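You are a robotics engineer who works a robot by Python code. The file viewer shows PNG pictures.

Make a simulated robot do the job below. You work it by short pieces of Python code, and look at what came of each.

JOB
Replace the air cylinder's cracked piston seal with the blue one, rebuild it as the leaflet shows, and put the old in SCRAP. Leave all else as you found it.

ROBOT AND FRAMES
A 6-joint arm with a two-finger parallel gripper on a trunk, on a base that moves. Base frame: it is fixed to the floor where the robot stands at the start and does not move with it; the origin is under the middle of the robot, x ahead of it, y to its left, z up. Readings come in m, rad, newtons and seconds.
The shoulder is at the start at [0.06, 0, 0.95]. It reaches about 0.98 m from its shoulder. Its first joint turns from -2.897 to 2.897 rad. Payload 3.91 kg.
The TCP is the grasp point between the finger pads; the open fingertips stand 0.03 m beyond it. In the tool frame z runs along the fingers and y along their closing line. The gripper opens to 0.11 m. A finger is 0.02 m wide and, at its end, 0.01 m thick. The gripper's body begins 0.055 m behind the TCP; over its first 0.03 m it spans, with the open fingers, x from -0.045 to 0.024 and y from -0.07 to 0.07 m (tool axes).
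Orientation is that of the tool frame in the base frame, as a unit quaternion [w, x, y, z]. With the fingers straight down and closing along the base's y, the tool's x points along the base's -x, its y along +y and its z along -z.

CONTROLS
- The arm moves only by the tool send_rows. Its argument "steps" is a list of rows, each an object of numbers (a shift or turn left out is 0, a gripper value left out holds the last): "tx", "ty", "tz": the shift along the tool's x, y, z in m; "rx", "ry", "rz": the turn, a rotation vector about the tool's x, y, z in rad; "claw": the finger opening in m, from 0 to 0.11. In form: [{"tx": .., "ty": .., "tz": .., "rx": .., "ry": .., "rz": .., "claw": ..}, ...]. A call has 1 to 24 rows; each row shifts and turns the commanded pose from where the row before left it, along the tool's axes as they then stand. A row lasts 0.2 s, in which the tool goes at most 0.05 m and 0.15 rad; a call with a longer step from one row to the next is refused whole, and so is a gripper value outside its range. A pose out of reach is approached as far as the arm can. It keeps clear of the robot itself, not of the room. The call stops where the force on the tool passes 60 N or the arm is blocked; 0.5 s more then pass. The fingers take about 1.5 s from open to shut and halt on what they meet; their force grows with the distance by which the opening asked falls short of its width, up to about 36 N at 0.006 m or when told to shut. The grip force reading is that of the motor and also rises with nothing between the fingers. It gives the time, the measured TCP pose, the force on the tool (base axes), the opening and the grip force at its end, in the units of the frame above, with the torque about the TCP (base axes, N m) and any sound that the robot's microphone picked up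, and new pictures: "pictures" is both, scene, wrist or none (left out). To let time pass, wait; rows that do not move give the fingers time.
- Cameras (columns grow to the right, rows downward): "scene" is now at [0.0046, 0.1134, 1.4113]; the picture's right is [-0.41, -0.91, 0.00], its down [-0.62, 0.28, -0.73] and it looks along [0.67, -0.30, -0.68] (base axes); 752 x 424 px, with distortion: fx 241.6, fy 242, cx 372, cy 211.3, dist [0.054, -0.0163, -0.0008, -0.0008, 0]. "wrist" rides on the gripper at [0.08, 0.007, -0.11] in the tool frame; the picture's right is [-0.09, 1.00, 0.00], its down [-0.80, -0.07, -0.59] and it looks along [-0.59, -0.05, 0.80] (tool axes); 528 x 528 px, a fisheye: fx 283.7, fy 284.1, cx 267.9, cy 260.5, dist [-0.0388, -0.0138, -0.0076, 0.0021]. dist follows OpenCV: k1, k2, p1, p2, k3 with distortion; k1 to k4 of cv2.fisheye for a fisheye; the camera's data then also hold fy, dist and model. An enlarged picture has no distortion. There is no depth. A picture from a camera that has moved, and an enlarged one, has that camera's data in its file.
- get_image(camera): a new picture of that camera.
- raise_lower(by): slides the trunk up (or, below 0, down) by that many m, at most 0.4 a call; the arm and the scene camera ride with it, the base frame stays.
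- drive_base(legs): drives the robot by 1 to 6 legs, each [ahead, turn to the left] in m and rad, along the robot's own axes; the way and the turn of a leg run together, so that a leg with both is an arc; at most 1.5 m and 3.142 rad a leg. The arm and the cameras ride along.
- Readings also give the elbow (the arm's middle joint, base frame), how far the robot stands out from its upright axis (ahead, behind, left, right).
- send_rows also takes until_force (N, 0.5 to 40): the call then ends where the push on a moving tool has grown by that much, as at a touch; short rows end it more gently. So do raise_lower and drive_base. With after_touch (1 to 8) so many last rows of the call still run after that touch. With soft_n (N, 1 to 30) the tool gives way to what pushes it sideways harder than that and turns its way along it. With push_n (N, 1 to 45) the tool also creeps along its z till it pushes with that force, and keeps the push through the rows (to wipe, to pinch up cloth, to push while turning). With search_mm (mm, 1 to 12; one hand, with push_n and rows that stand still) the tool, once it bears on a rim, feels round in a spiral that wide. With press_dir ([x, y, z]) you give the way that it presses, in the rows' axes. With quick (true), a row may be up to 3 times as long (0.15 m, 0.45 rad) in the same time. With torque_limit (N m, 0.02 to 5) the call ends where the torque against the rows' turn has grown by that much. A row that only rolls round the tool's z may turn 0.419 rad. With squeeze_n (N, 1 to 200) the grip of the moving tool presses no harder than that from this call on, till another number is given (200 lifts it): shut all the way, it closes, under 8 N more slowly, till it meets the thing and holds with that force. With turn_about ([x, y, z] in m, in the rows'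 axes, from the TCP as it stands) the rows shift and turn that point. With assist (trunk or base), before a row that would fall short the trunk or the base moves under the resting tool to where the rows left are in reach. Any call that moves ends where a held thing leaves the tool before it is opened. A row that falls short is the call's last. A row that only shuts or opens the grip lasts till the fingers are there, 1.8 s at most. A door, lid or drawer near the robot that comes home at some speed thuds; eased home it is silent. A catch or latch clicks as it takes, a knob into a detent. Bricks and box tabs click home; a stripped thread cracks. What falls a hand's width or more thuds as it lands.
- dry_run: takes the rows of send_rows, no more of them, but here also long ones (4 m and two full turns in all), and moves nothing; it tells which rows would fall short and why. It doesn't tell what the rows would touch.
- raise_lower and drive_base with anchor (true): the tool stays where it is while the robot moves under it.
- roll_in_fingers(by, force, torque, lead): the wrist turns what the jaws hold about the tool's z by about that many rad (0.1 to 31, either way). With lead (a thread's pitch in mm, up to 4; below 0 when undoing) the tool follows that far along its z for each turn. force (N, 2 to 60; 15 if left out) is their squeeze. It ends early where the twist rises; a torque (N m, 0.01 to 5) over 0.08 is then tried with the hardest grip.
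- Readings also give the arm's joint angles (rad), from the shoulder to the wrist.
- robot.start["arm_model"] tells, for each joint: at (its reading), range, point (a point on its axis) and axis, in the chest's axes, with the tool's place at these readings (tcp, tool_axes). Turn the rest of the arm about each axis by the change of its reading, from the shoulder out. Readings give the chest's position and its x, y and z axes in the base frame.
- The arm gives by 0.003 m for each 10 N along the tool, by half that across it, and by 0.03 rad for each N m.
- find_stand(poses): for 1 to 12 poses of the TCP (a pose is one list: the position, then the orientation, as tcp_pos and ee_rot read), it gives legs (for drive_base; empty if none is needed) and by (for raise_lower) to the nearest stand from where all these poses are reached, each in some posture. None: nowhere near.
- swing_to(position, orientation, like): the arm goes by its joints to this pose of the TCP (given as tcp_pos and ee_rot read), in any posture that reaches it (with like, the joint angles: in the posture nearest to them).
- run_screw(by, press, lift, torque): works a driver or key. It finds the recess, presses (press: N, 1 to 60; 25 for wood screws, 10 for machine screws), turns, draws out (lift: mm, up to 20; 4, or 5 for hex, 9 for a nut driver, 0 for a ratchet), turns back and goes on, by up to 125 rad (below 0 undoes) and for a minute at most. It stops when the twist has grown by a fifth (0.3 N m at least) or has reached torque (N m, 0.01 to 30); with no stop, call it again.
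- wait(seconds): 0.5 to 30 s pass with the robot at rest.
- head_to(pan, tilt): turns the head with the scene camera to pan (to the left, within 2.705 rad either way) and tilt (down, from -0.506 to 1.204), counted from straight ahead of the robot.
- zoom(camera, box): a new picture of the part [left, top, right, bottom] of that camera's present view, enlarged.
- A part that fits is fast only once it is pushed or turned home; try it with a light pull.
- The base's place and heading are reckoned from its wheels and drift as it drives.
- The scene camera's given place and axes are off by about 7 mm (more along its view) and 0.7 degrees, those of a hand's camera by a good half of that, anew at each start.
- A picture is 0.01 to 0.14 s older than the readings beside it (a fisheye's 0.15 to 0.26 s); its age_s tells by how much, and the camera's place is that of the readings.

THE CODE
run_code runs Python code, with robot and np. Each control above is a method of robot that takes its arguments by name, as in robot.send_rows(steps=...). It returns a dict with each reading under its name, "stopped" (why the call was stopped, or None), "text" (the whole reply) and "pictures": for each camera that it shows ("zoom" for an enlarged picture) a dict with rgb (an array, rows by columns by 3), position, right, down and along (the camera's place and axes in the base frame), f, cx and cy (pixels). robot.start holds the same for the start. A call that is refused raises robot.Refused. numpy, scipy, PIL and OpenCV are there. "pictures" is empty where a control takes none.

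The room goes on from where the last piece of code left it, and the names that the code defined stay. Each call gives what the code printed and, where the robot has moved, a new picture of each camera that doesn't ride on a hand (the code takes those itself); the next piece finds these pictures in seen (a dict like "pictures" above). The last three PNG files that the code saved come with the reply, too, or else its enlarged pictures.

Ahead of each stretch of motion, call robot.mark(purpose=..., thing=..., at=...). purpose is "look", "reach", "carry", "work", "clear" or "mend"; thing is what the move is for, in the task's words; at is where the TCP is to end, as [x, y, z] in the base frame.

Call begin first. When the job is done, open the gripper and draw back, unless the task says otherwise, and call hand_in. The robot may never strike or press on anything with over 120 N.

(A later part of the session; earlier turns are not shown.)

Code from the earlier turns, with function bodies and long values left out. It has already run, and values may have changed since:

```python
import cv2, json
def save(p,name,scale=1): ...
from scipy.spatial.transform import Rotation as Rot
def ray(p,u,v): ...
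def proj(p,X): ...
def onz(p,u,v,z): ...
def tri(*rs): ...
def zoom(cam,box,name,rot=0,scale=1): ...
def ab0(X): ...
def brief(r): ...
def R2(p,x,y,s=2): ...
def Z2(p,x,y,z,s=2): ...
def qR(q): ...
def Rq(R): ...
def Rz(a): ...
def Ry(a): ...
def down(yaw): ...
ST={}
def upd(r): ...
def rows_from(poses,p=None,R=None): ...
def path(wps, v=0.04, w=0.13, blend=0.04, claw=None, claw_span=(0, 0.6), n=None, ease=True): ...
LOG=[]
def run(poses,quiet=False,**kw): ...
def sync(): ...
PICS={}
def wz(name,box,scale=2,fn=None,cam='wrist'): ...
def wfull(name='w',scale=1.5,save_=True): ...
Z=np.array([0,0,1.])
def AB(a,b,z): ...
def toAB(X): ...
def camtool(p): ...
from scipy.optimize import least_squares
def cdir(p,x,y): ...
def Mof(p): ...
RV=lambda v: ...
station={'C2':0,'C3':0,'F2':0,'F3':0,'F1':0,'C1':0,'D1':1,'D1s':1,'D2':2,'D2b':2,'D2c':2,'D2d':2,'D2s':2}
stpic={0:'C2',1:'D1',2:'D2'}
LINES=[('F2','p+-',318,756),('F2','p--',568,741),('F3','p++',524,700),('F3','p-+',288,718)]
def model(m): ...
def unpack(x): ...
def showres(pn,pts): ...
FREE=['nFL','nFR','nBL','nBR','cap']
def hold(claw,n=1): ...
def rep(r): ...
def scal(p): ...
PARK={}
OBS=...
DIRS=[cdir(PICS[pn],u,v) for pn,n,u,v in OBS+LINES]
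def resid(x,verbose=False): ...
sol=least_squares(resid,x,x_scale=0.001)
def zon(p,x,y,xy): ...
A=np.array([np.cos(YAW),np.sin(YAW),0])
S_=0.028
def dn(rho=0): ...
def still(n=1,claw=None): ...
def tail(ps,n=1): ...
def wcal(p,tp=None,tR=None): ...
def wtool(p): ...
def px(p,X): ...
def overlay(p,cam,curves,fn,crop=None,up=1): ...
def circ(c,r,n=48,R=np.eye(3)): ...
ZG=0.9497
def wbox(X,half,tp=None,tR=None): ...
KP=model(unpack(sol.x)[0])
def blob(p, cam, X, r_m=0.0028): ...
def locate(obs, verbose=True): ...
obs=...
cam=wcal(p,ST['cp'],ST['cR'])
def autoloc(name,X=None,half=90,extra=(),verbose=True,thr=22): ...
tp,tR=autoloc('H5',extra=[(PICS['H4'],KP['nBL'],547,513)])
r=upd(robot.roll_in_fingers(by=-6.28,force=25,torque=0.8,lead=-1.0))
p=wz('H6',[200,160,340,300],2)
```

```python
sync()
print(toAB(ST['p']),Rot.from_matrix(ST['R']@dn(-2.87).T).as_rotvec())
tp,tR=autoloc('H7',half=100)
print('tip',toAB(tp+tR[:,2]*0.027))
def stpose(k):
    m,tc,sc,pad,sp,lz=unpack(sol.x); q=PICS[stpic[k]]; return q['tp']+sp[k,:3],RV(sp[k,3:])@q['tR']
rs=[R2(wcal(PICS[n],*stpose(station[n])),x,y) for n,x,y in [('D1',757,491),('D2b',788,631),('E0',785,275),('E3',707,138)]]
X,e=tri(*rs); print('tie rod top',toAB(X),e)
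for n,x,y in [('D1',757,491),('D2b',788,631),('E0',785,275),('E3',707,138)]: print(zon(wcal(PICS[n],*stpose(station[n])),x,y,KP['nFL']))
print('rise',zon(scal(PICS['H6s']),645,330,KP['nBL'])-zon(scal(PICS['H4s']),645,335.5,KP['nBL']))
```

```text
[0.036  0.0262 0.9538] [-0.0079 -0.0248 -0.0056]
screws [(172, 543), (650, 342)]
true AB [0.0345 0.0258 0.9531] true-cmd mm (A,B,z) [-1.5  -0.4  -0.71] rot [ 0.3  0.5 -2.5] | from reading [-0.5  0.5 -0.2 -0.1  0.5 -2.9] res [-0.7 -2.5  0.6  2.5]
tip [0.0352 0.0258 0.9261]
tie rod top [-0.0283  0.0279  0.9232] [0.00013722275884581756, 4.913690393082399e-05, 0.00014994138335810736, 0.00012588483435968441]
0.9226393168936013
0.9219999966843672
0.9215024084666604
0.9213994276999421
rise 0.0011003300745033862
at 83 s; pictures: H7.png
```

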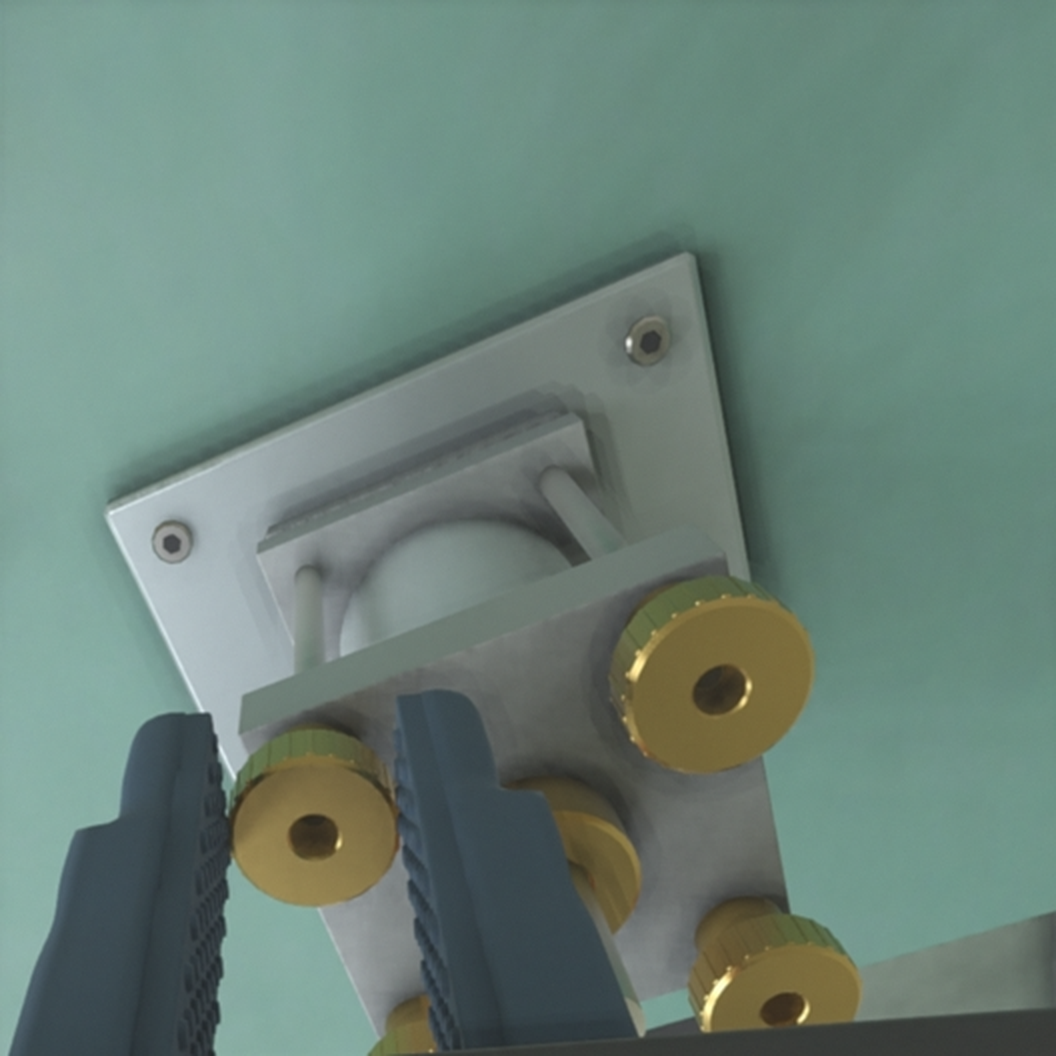

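```python
def addstation(k,names,obs):
    global sol,DIRS,KP
    ns=len(stpic); assert k==ns
    x=np.r_[sol.x[:27+6*ns],np.zeros(6),sol.x[27+6*ns:]]
    stpic[k]=names[0]
    for n in names: station[n]=k
    OBS.extend(obs); DIRS=[cdir(PICS[pn],u,v) for pn,n,u,v in OBS+LINES]
    sol.x=x
def refit(verbose=False):
    global sol,KP
    sol=least_squares(resid,sol.x,x_scale=0.001); resid(sol.x,verbose)
    m,tc,sc,pad,sp,lz=unpack(sol.x); print('cost',sol.cost,m,'\ntc',tc*1000,'sc',sc*1000,'pad',pad*1000)
    KP=model(m)
    for n,o in zip(FREE,sol.x[-10:].reshape(-1,2)): KP[n]=KP[n]+np.r_[o,0]
addstation(10,['H3','H2'],[('H3','sFL',894.2,427.3),('H3','sFR',399.5,486.4),('H3','sBL',905.7,807.9),('H3','nFR',331,632),('H3','nFL',762,584),('H3','nBR',457,1021),('H3','nBL',803,989),('H2','nBL',532,558)])
addstation(11,['H5','H4','H4s'],[('H5','sFL',835,427),('H5','sFR',301,490),('H5','sBL',846,833),('H5','nFR',210,668),('H5','nFL',696,616),('H4','nBL',547,513),('H4s','p++',544,470),('H4s','p+-',808,405),('H4s','nBL',645,335.5),('H4s','nBR',1069,230),('H4s','nFR',1226,564),('H4s','nFL',778,682)])
addstation(12,['H7'],[('H7','sBL',172,543),('H7','sBR',650,342),('H7','nBR',722,689),('H7','nFR',785,1008)])
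refit(True)
tp,tR=stpose(12); print(toAB(tp),{k:toAB(v) for k,v in KP.items()})
ST['cp'],ST['cR']=tp.copy(),tR.copy()
robot.mark(purpose='mend',thing='back left nut',at=list(AB(S_,S_,ZG+0.001)))
r=run(hold(0.030),quiet=True)
r=run(tail(path([(KP['nBL']*[1,1,0]+Z*(ZG+0.001),dn(-2.7))],n=2,ease=False),4))
p=wz('H8',[200,160,340,300],2)
tp,tR=autoloc('H9',half=100)
```

```text
st 0 true-read [ 0.1 -0.   0.3 -0.7  1.6  1.2] true-camread [-0.9  0.1 -1.4] [-1.2 -0.8  0.4] true [ 0.3046 -0.5016  1.0166]
st 1 true-read [-1.5 -0.3  0.3 -0.1 -1.4 -0.9] true-camread [-1.9  0.2  0.3] [1.1 0.9 0.2] true [ 0.487  -0.3657  1.0439]
st 2 true-read [ 0.4  0.2  3.7 -1.1  2.5  2. ] true-camread [ 1.2 -0.2  3.8] [-1.1  1.   1.2] true [ 0.5504 -0.2922  1.0112]
st 3 true-read [ 0.2 -0.2  1.2 -0.2 -0.6 -0.3] true-camread [-0.8 -0.8  0.2] [-0.4  1.   0.3] true [ 0.5542 -0.3003  0.9773]
st 4 true-read [ 0.6 -0.8 -0.5 -1.3 -1.   0.1] true-camread [ 0.2 -0.4  0.4] [ 0.7 -1.   0.6] true [ 0.5537 -0.3     0.9771]
st 5 true-read [ 0.5  0.7 -0.9 -0.2  0.9 -0.6] true-camread [-0.7  0.7 -1.7] [-0.6 -0.3  0.2] true [ 0.5541 -0.3004  1.0009]
st 6 true-read [ 0.  -0.  -0.2  0.7  0.5  0.8] true-camread [ 0.1 -0.7 -1.7] [-0.5 -2.2  0.2] true [ 0.5544 -0.3     1.0487]
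st 7 true-read [-0.2 -0.   0.2  0.   0.8  0.4] true-camread [ 0.5 -0.4  0.3] [-0.  -0.7 -0.5] true [ 0.5498 -0.2924  1.0077]
st 8 true-read [ 0.3  0.5 -0.1  0.3  0.7 -0.4] true-camread [-0.9  0.6 -0.9] [-0.1 -0.6  0.3] true [ 0.5539 -0.3006  1.0017]
st 9 true-read [-0.3  0.1  0.8  0.5  1.4  0.4] true-camread [-0.2 -0.7 -0.7] [-0.8 -1.3 -0.2] true [ 0.5541 -0.2999  1.0497]
st 10 true-read [-0.  -0.9  1.2 -0.5  1.2 -0.3] true-camread [-0.3  0.8  0.4] [ 1.4 -0.4 -0. ] true [ 0.5936 -0.2838  0.9651]
st 11 true-read [-0.1 -0.1 -1.  -0.8  1.8  0.4] true-camread [0.7 0.  0.4] [ 0.8 -1.3  1.5] true [ 0.5908 -0.2834  0.9495]
st 12 true-read [-1.1  0.5 -0.3 -0.9  0.1 -2.6] true-camread [1.  1.2 0.7] [-1.8  0.2 -3.3] true [ 0.5976 -0.2874  0.9535]
D2 cap [0.02 0.26]
H7 sBL [-0.01 -0.68]
H7 nFR [-0.31  0.23]
off [ 0.1018 -0.049   0.0665 -0.1922  0.0943 -0.1349  0.05   -0.0186 -0.26
  0.0003]
cost 66.27255346609888 [ 0.5561 -0.3003 -0.3468  0.0281  0.9269  0.0422  0.0572  0.789   0.9633
  0.3756 -0.6818  0.7837] 
tc [-7.763  -3.5818  0.0041  8.3664  5.1091  7.6842] sc [ 1.296  -1.2671  5.0397 -3.8872 -2.5539 -0.5949] pad [-0.373   0.983   0.0039]
[0.0348 0.0263 0.9535] {'cap': array([-0.    , -0.0001,  0.9633]), 'seal': array([-0.0397, -0.4201,  0.7837]), 'nFL': array([-0.0278,  0.0281,  0.9269]), 'sFL': array([-0.042 ,  0.0572,  0.789 ]), 'nFR': array([-0.0277, -0.0282,  0.9269]), 'sFR': array([-0.0419, -0.0572,  0.789 ]), 'nBL': array([0.0285, 0.028 , 0.9269]), 'sBL': array([0.0424, 0.0573, 0.789 ]), 'nBR': array([ 0.0284, -0.028 ,  0.9269]), 'sBR': array([ 0.0425, -0.0571,  0.789 ])}
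t 85.3 | stop None | AB [0.0283 0.0265 0.9518] err mm [-0.7 -1.4  1.1] mrad [8. 3. 7.] | F [0.8, 0.6, 0.2] M [0.02, -0.01, -0.03] | w 0.03 ff 0.0 | j [-0.822, 0.281, 0.0, 1.857, 0.005, 1.007, -2.555] ['mean force: [-0.12, -0.32, 0.16]']
screws [(170, 618), (609, 345)]
true AB [0.0292 0.0271 0.9514] true-cmd mm (A,B,z) [ 0.76 -0.95  0.67] rot [6.6 1.9 7.6] | from reading [ 1.2 -0.3 -0.7 -0.  -0.9  0.7] res [ 0.6 -0.1 -0.9 -0.5]
at 85 s; pictures: scene, H8.png, H9.png
```

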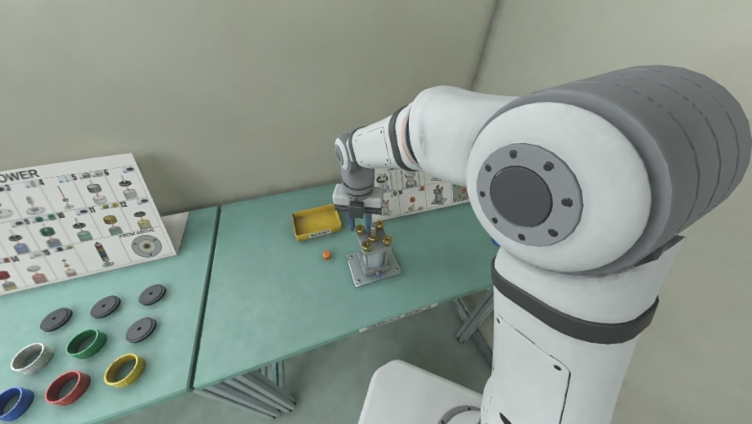

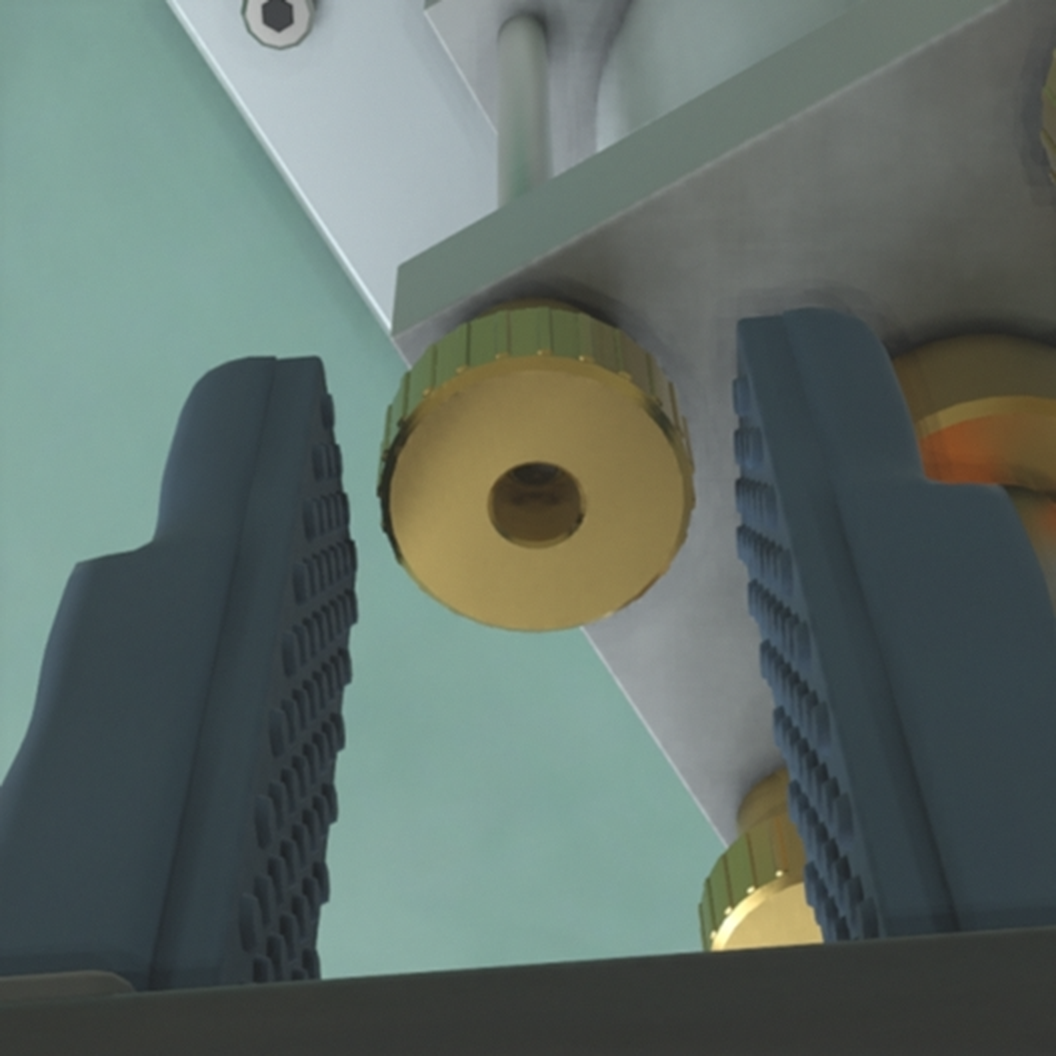

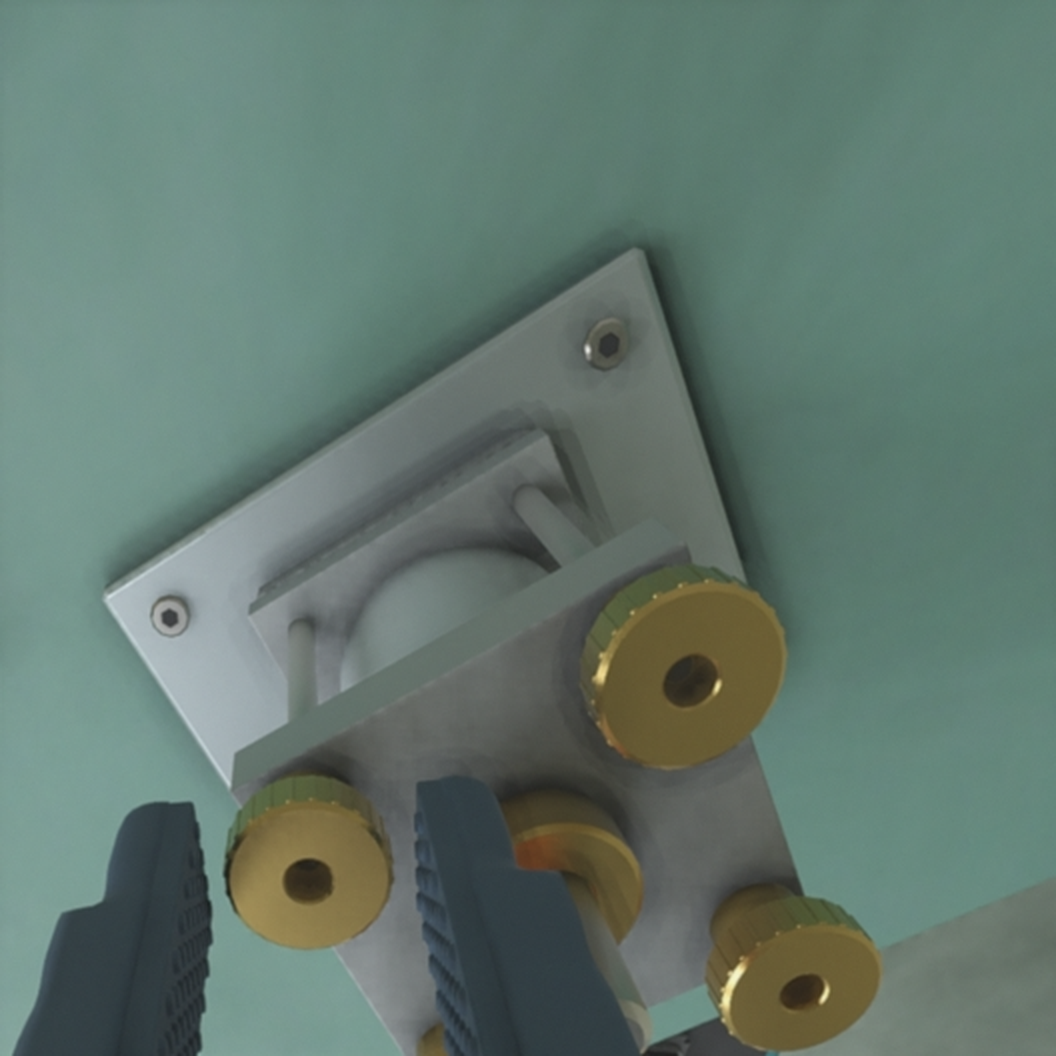

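```python
def rho():
    M=dn(0).T@ST['cR']; return float(np.arctan2(M[1,0],M[0,0]))
def roll(drho,dz=0.0,pre=(),post=0,quiet=True,step=0.41,**kw):
    n=int(np.ceil(abs(drho)/step)); rows=list(pre)+[({'rz':drho/n,'tz':-dz/n} if dz else {'rz':drho/n}) for i in range(n)]+[{'tx':0.0}]*post
    r=robot.send_rows(steps=rows,**kw); upd(r); LOG.append(r['text'])
    for row in pre:
        ST['cp']=ST['cp']+ST['cR']@np.array([row.get(k,0) for k in ('tx','ty','tz')]); ST['cR']=ST['cR']@RV([row.get(k,0) for k in ('rx','ry','rz')])
    ST['cp']=ST['cp']-ST['cR'][:,2]*dz; ST['cR']=ST['cR']@Rz(drho)
    if not quiet: rep(r)
    return r
ST['cp'],ST['cR']=tp.copy(),tR.copy()
robot.mark(purpose='work',thing='back left nut',at=list(AB(S_,S_,ZG+0.016)))
pre=rows_from([(KP['nBL']*[1,1,0]+Z*(ZG+0.0005),dn(-2.6),None)])
r=roll(5.25,pre=pre,post=3,quiet=False,squeeze_n=200)
p=wz('I1',[200,160,340,300],2)
tp,tR=autoloc('I2',half=100)
try: r=roll(-5.3,dz=0.00085,pre=[{'claw':0.0195}],post=3,quiet=False)
except robot.Refused as e:
    print('refused',e); r=roll(-5.3,pre=[{'claw':0.0195}],post=3,quiet=False)
q=wz('I1s',[340,212,390,252],2,cam='scene')
```

```text
t 88.8 | stop None | AB [0.0285 0.0285 0.9498] err mm [ 0.2  0.4 -0.4] mrad [-2. -4. -4.] | F [-0.1, 0.4, -0.2] M [-0.04, -0.03, -0.04] | w 0.03 ff 0.0 | j [-0.827, 0.279, 0.0, 1.864, 0.0, 0.998, 2.815] ['mean force: [-0.35, -0.19, 0.18]']
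screws [(807, 516)]
true AB [0.0282 0.0283 0.9498] true-cmd mm (A,B,z) [-0.23  0.22 -0.42] rot [-1.7 -3.4 -4.2] | from reading [-0.4  0.1  0.1  0.   0.3 -0.2] res [-0.1  0.2]
t 92.8 | stop None | AB [0.0275 0.029  0.9502] err mm [-0.6  1.2 -0.9] mrad [-9. -5.  1.] | F [2.4, -1.8, 0.2] M [-0.02, -0.06, -0.04] | w 0.0228 ff 21.2 | j [-0.829, 0.274, 0.0, 1.868, -0.009, 0.993, -2.485] ['mean force: [2.26, -2.08, 0.82]']
at 93 s; pictures: scene, I1.png, I2.png, I1s.png
```

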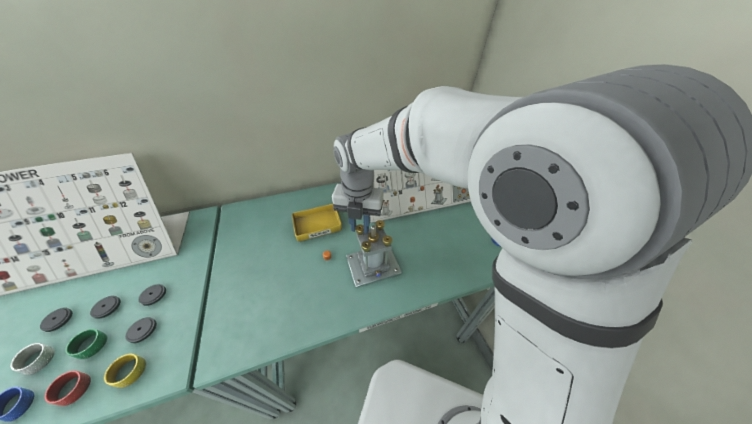

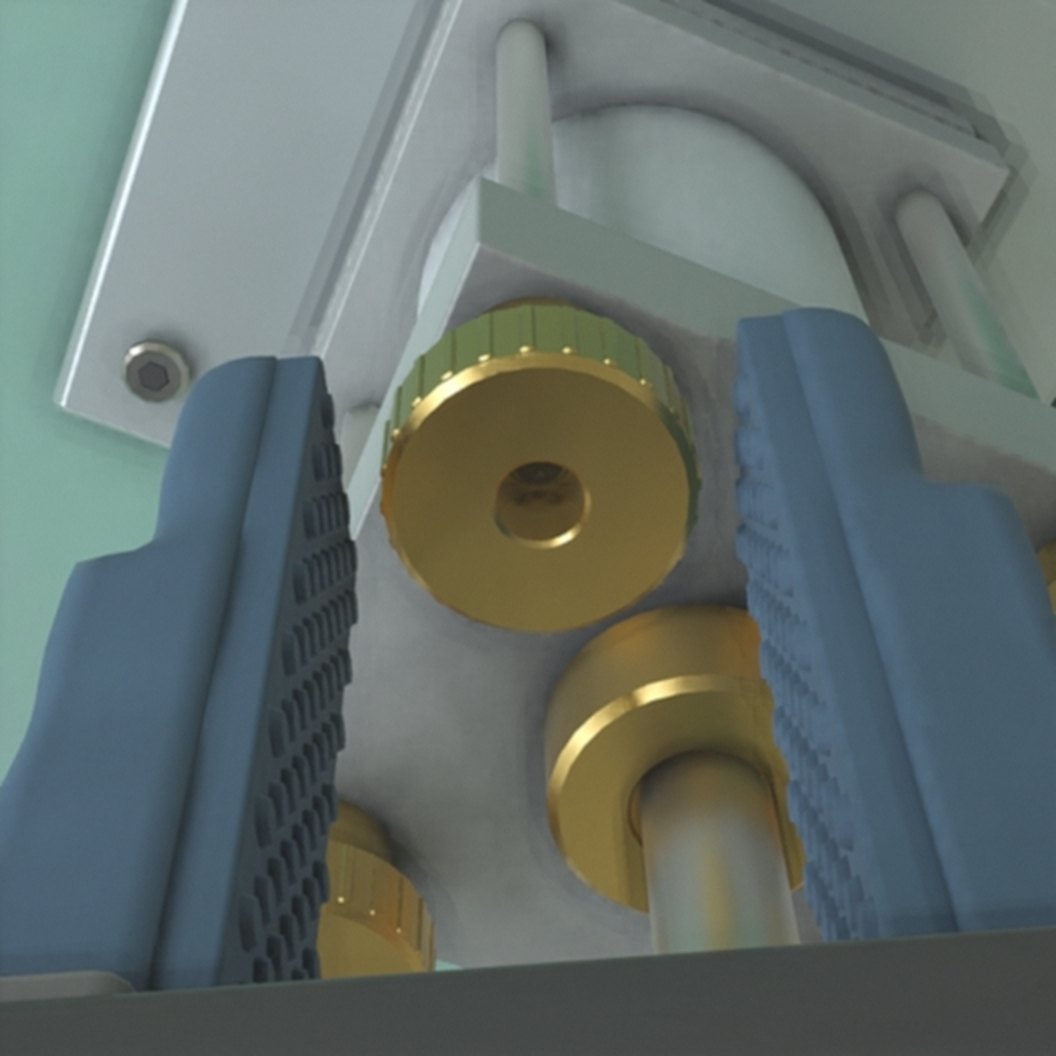

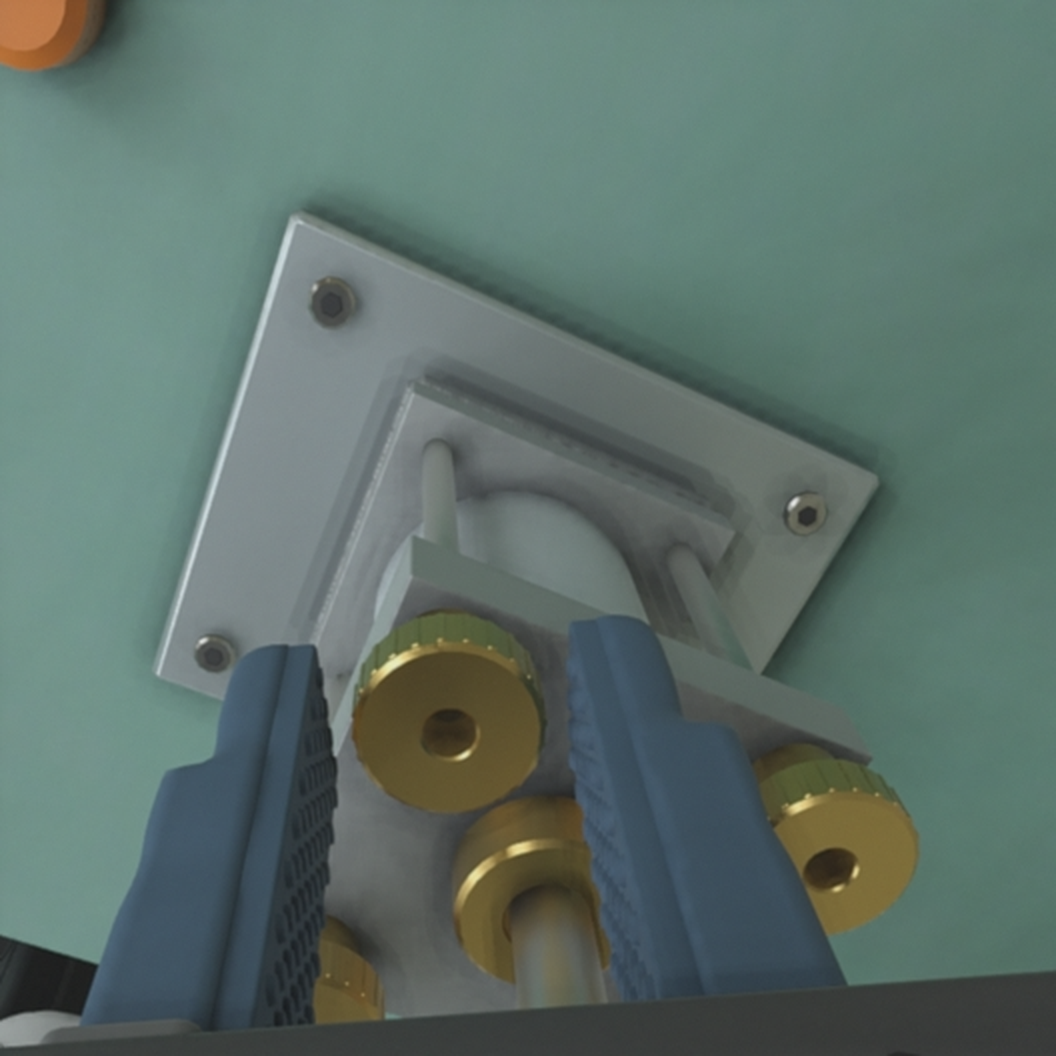

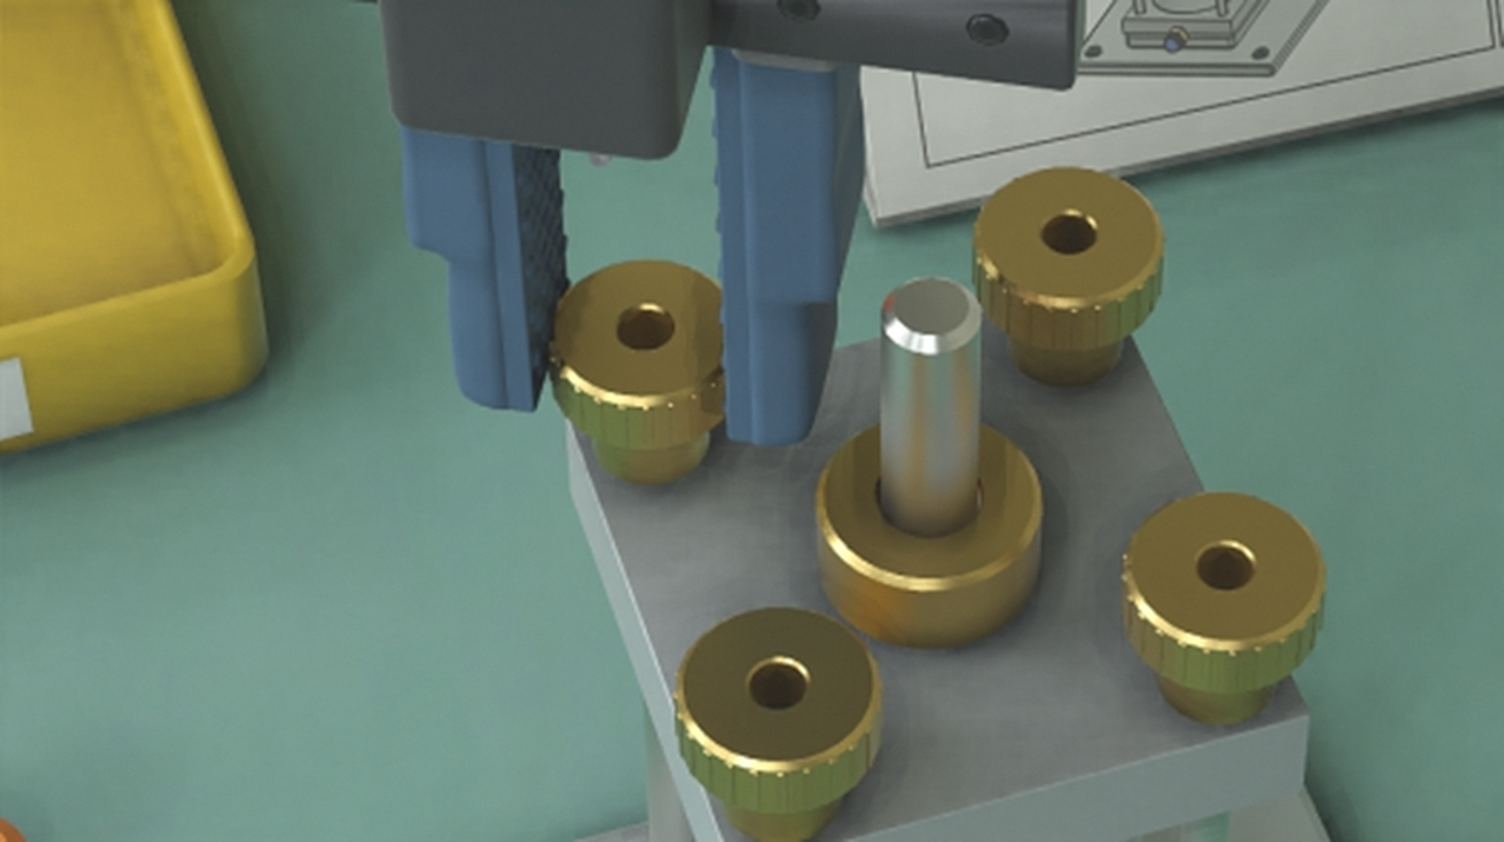

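```python
import re
def meanF(r):
    m_=re.search(r'mean force: (\[.*?\])',r['text']); return np.array(json.loads(m_.group(1))) if m_ else np.array(r['ft_force'])
PITCH=0.001; EXTRA=0.0013
def j7(): return ST['r']['joint angles'][6]
def undo_strokes(nmax,first_back=True,pulled=False):
    for i in range(nmax):
        if first_back or i>0:
            r=roll(2.85-j7(),dz=-EXTRA if (pulled or i>0) else 0,pre=[{'claw':0.0295}])
            if r['stopped']: rep(r); return 'stopped'
        d=-2.85-j7()
        r=roll(d,dz=abs(d)/(2*np.pi)*PITCH+EXTRA,pre=[{'claw':0.0195}],post=3)
        F=meanF(r); print(i,'t',r['time'],'z cmd %.4f'%ST['cp'][2],'AB',toAB(ST['p']),'F',F,'M',r['moment'],'w',r['width'],[l for l in r['text'].split('\n') if 'heard' in l])
        if r['stopped']: rep(r); return 'stopped'
        if F[2]>-1.2: return 'free?'
    return 'more'
print(undo_strokes(4))
q=wz('I3s',[340,212,390,252],2,cam='scene')
p=wz('I3',[200,160,340,300],2)
```

```text
0 t 100.7 z cmd 0.9533 AB [0.0269 0.0289 0.953 ] F [ 3.19 -0.37 -0.53] M [0.02, -0.1, 0.01] w 0.0233 []
free?
at 101 s; pictures: scene, I3s.png, I3.png
```

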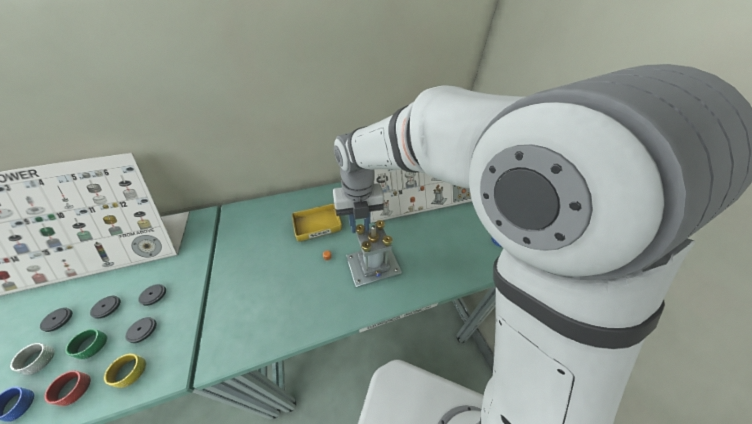

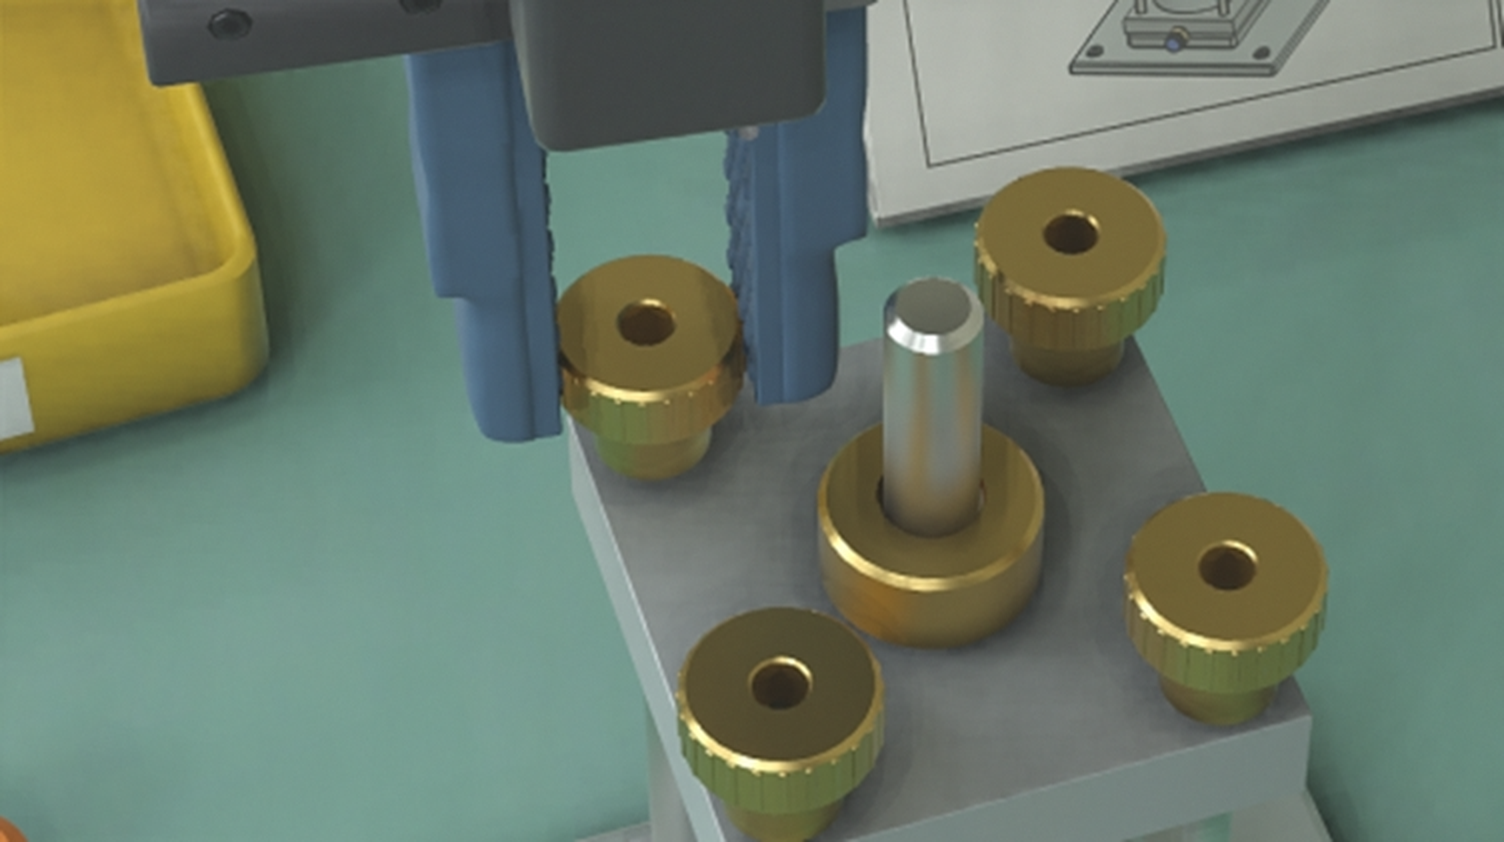

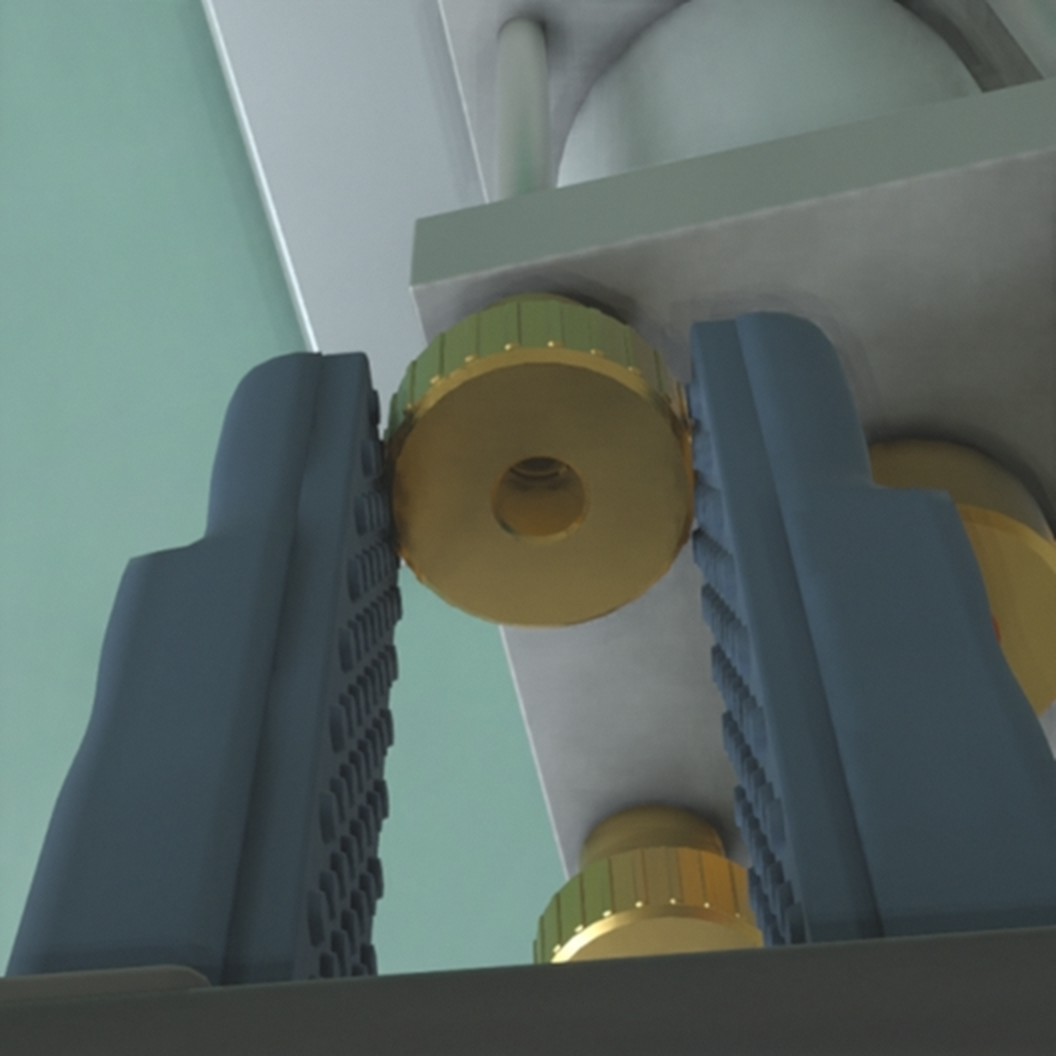

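```python
def nut_height(k,zguess,name='nh'):
    r=robot.zoom(camera='scene',box=[340,205,404,255]); p=r['pictures']['zoom']; p['scale']=1; cam=scal(p)
    X=KP['n'+k]*[1,1,0]+Z*zguess; u,v=proj(cam,X)[0]
    g=np.asarray(p['rgb']).astype(np.float32)[...,0]; yy,xx=np.mgrid[:g.shape[0],:g.shape[1]]
    rp=0.0033*p['f']/((X-cam['position'])@cam['along'])
    kk=cv2.GaussianBlur(g,(0,0),rp*0.5); k2=np.where((np.abs(xx-u)<rp)&(np.abs(yy-v)<rp*1.3),kk,1e9); j,i=np.unravel_index(np.argmin(k2),g.shape)
    for it in range(4):
        d=np.hypot(xx-i,(yy-j)/0.78); lo=np.median(g[d<rp*0.5]); hi=np.median(g[(d>rp*1.3)&(d<rp*1.7)])
        w_=np.clip(((hi-g)/(hi-lo)-0.3)*2.5,0,1)*(d<rp*1.3); i,j=(w_*xx).sum()/w_.sum(),(w_*yy).sum()/w_.sum()
    PICS[name]=p
    return zon(cam,i,j,X),i-u
h0=nut_height('BL',0.930); print(h0,[nut_height(k,0.927) for k in ('FL','FR','BR')])
EXTRA=0.0018
def undo_strokes(k,nmax,h,first_back=True,pulled=0.0):
    for i in range(nmax):
        if first_back or i>0:
            r=roll(2.85-j7(),dz=-pulled,pre=[{'claw':0.0295}])
            if r['stopped']: rep(r); return 'stopped',h
        d=-2.85-j7(); rise=abs(d)/(2*np.pi)*PITCH
        r=roll(d,dz=rise+EXTRA,pre=[{'claw':0.0195}],post=2); pulled=EXTRA
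        h2,du=nut_height(k,h+rise+0.0005)
        F=meanF(r); print(i,'t',r['time'],'z cmd %.4f'%ST['cp'][2],'nut %.4f (+%.2f) du %.1f'%(h2,(h2-h)*1000,du),'F',F,'M',r['moment'],'w',r['width'],[l for l in r['text'].split('\n') if 'heard' in l])
        if r['stopped']: rep(r); return 'stopped',h2
        if abs(h2-h-rise)>0.0006: return 'free?',h2
        h=h2
    return 'more',h
res,h=undo_strokes('BL',5,h0[0],pulled=0.0013); print(res)
q=wz('I3s',[340,212,390,252],2,cam='scene')
p=wz('I3',[200,160,340,300],2)
```

```text
(np.float64(0.929091656579845), np.float64(-0.48392736494986366)) [(np.float64(0.9260980784483022), np.float64(-0.17097637459607995)), (np.float64(0.9260938337004803), np.float64(-0.9129937237452737)), (np.float64(0.9264235506479197), np.float64(-0.3354369946511042))]
0 t 108.2 z cmd 0.9547 nut 0.9301 (+1.02) du -0.6 F [ 1.22 -1.23 -3.06] M [0.02, -0.01, 0.0] w 0.0231 []
1 t 116.3 z cmd 0.9556 nut 0.9321 (+2.01) du -2.3 F [ 0.18  0.07 -0.09] M [-0.01, 0.02, -0.01] w 0.0227 []
free?
at 116 s; pictures: scene, I3s.png, I3.png
```

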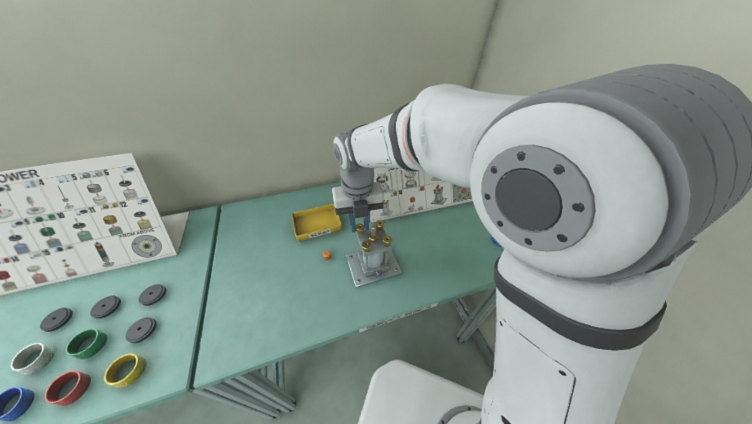

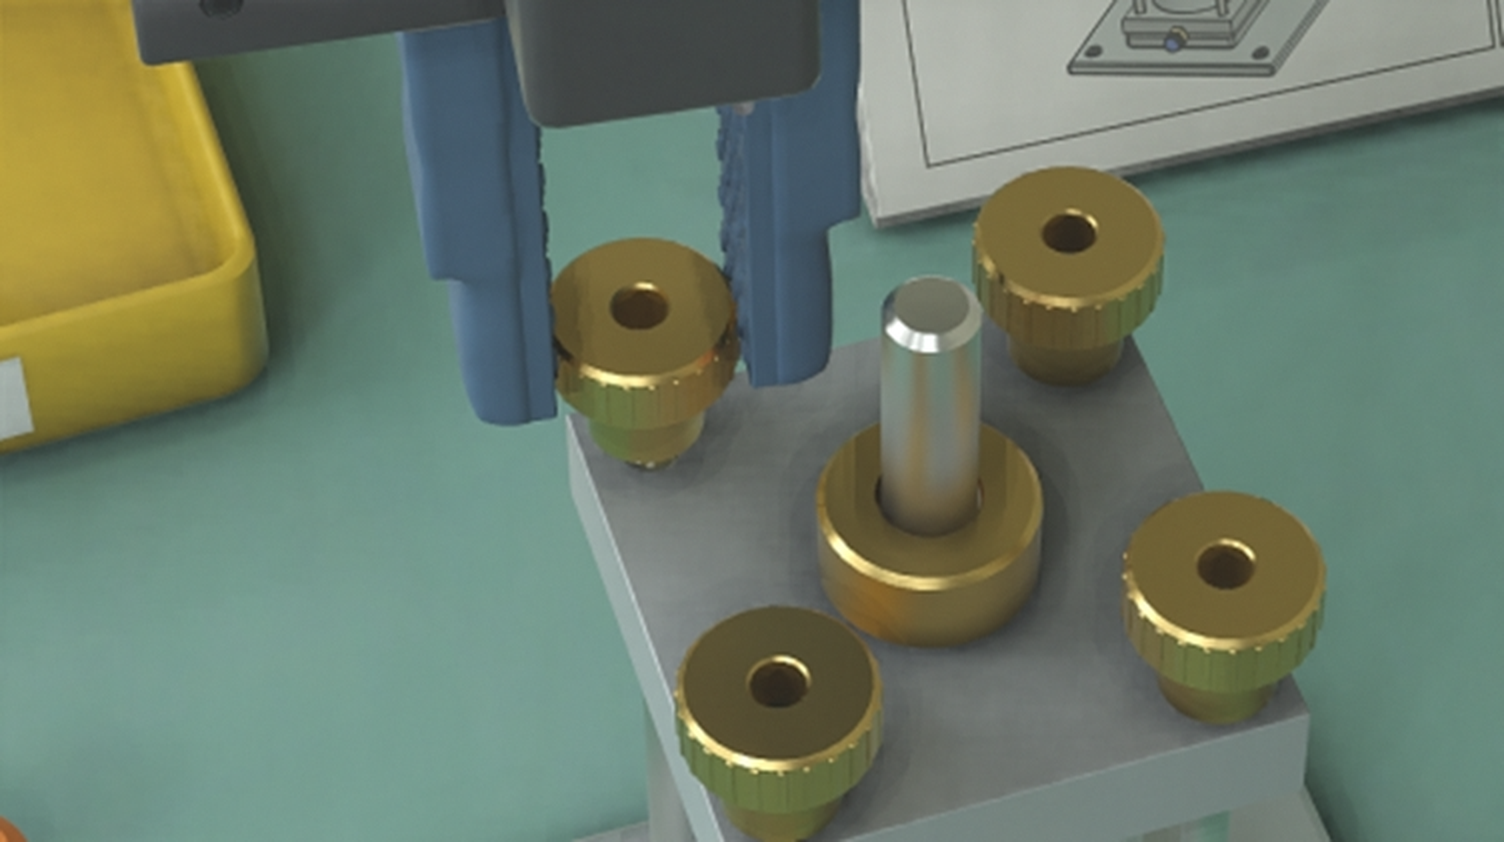

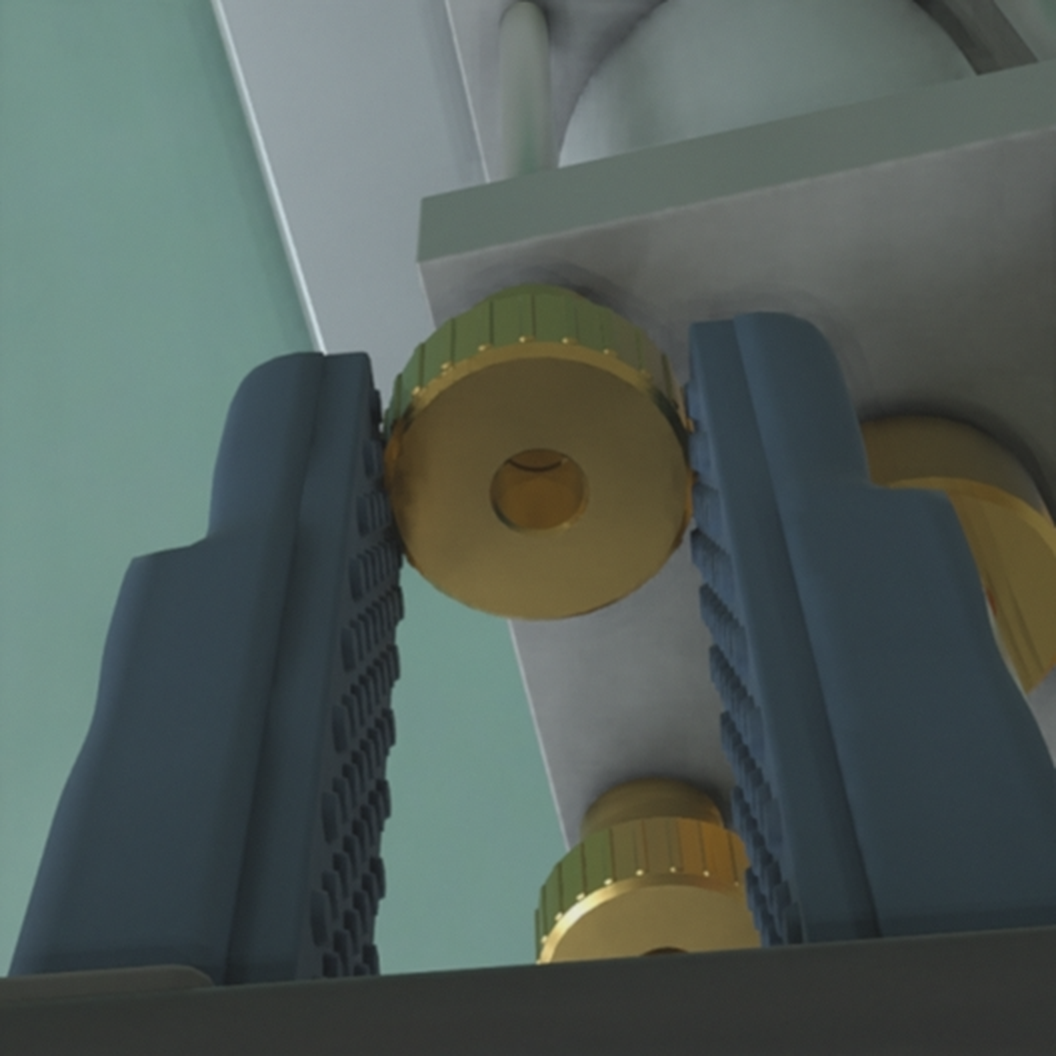

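```python
def curho():
    x=rho(); ref=j7()-0.15
    return x+2*np.pi*np.round((ref-x)/(2*np.pi))
def rollpath(pts,r1,hold0=0.0,hold1=0.0,blend=0.04,v=0.04,w=0.145,claw=None,claw_from=0.0):
    # rounded path through pts with the roll spread over its middle part
    r0=curho(); Rs=ST['cR']; ps=path([(p_,Rs) for p_ in pts],v=0.0005,blend=blend,ease=False)
    Pp=np.array([ST['cp']]+[q[0] for q in ps]); s=np.r_[0,np.cumsum(np.linalg.norm(np.diff(Pp,axis=0),axis=1))]; L=s[-1]
    fr=np.clip((s-hold0)/(L-hold0-hold1),0,1); rr=r0+(r1-r0)*fr
    cost=np.r_[0,np.cumsum(np.maximum(np.diff(s)/v,np.abs(np.diff(rr))/w))]
    n=int(np.ceil(cost[-1]+2)); wt=np.ones(n); wt[0]=wt[-1]=0.35; wt[1]=wt[-2]=0.75; ck=np.cumsum(wt)/wt.sum()*cost[-1]
    E=Rot.from_matrix(Rs@dn(r0).T).as_rotvec(); out=[]
    for k,c in enumerate(ck):
        pp=np.array([np.interp(c,cost,Pp[:,j]) for j in range(3)]); f_=np.interp(c,cost,fr)
        out.append((pp,RV(E*(1-f_))@dn(r0+(r1-r0)*f_),claw if (claw is not None and (k+1)/n>claw_from) else None))
    return out
def touch(dz,force=3,step=0.002,expect=None):
    n=int(np.ceil(abs(dz)/step)); p0=ST['cp'].copy()
    r=run([(p0+Z*dz*(i+1)/n,ST['cR'].copy(),None) for i in range(n)],until_force=force,quiet=True)
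    if r['stopped']: ST['cp']=p0*[1,1,0]+Z*r['tcp_pos'][2]
    rep(r); return r
NP={'BL':(0.025,0.135),'BR':(-0.015,0.135),'FL':(-0.055,0.135),'FR':(-0.095,0.135)}
def park_nut(k,ztop=0.985):
    a,b=NP[k]; robot.mark(purpose='carry',thing=k+' nut',at=list(AB(a,b,0.8235)))
    r=touch(0.016,force=6,step=0.004)
    if r['stopped']: return r
    p0=ST['cp'].copy()
    r=run(rollpath([p0*[1,1,0]+Z*ztop,AB(a,b,ztop),AB(a,b,0.832)],0.0,hold1=0.04,blend=[0.012,0.06]))
    if r['stopped']: return r
    r=touch(-0.014)
    PARK[k]=(ST['cp'].copy(),ST['cR'].copy()); return r
r=park_nut('BL')
p=wz('J1',[200,160,340,300],2)
q=wz('J1s',[300,225,370,285],2,cam='scene')
```

```text
t 117.5 | stop None | AB [0.028  0.0289 0.973 ] err mm [-0.1  0.9  1.4] mrad [-2. -1. -1.] | F [0.4, 0.5, -0.5] M [0.01, 0.01, -0.03] | w 0.0227 ff 20.1 | j [-0.829, 0.253, 0.0, 1.833, -0.003, 1.052, -2.852] []
t 122.8 | stop None | AB [0.0238 0.1345 0.8328] err mm [-1.3 -0.   0.8] mrad [-5. -3.  4.] | F [-0.4, -0.7, -0.8] M [0.02, 0.01, -0.01] | w 0.023 ff 20.5 | j [-1.04, 0.494, 0.0, 1.904, -0.009, 0.742, 0.375] []
t 124.5 | stop stopped in row 6: the force on the tool changed by as much as was asked; the commanded pose now lies on the row's line, as far along as the tool got | AB [0.0234 0.135  0.8241] err mm [-1.5  0.6  0. ] mrad [-7. -3.  4.] | F [0.2, 0.4, 0.8] M [-0.02, -0.03, -0.04] | w 0.023 ff 20.8 | j [-1.042, 0.51, 0.0, 1.904, -0.009, 0.724, 0.377] ["stopped in row 6: the force on the tool changed by as much as was asked; the commanded pose now lies on the row's line, as far along as the tool got"]
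at 125 s; pictures: scene, J1.png, J1s.png
```

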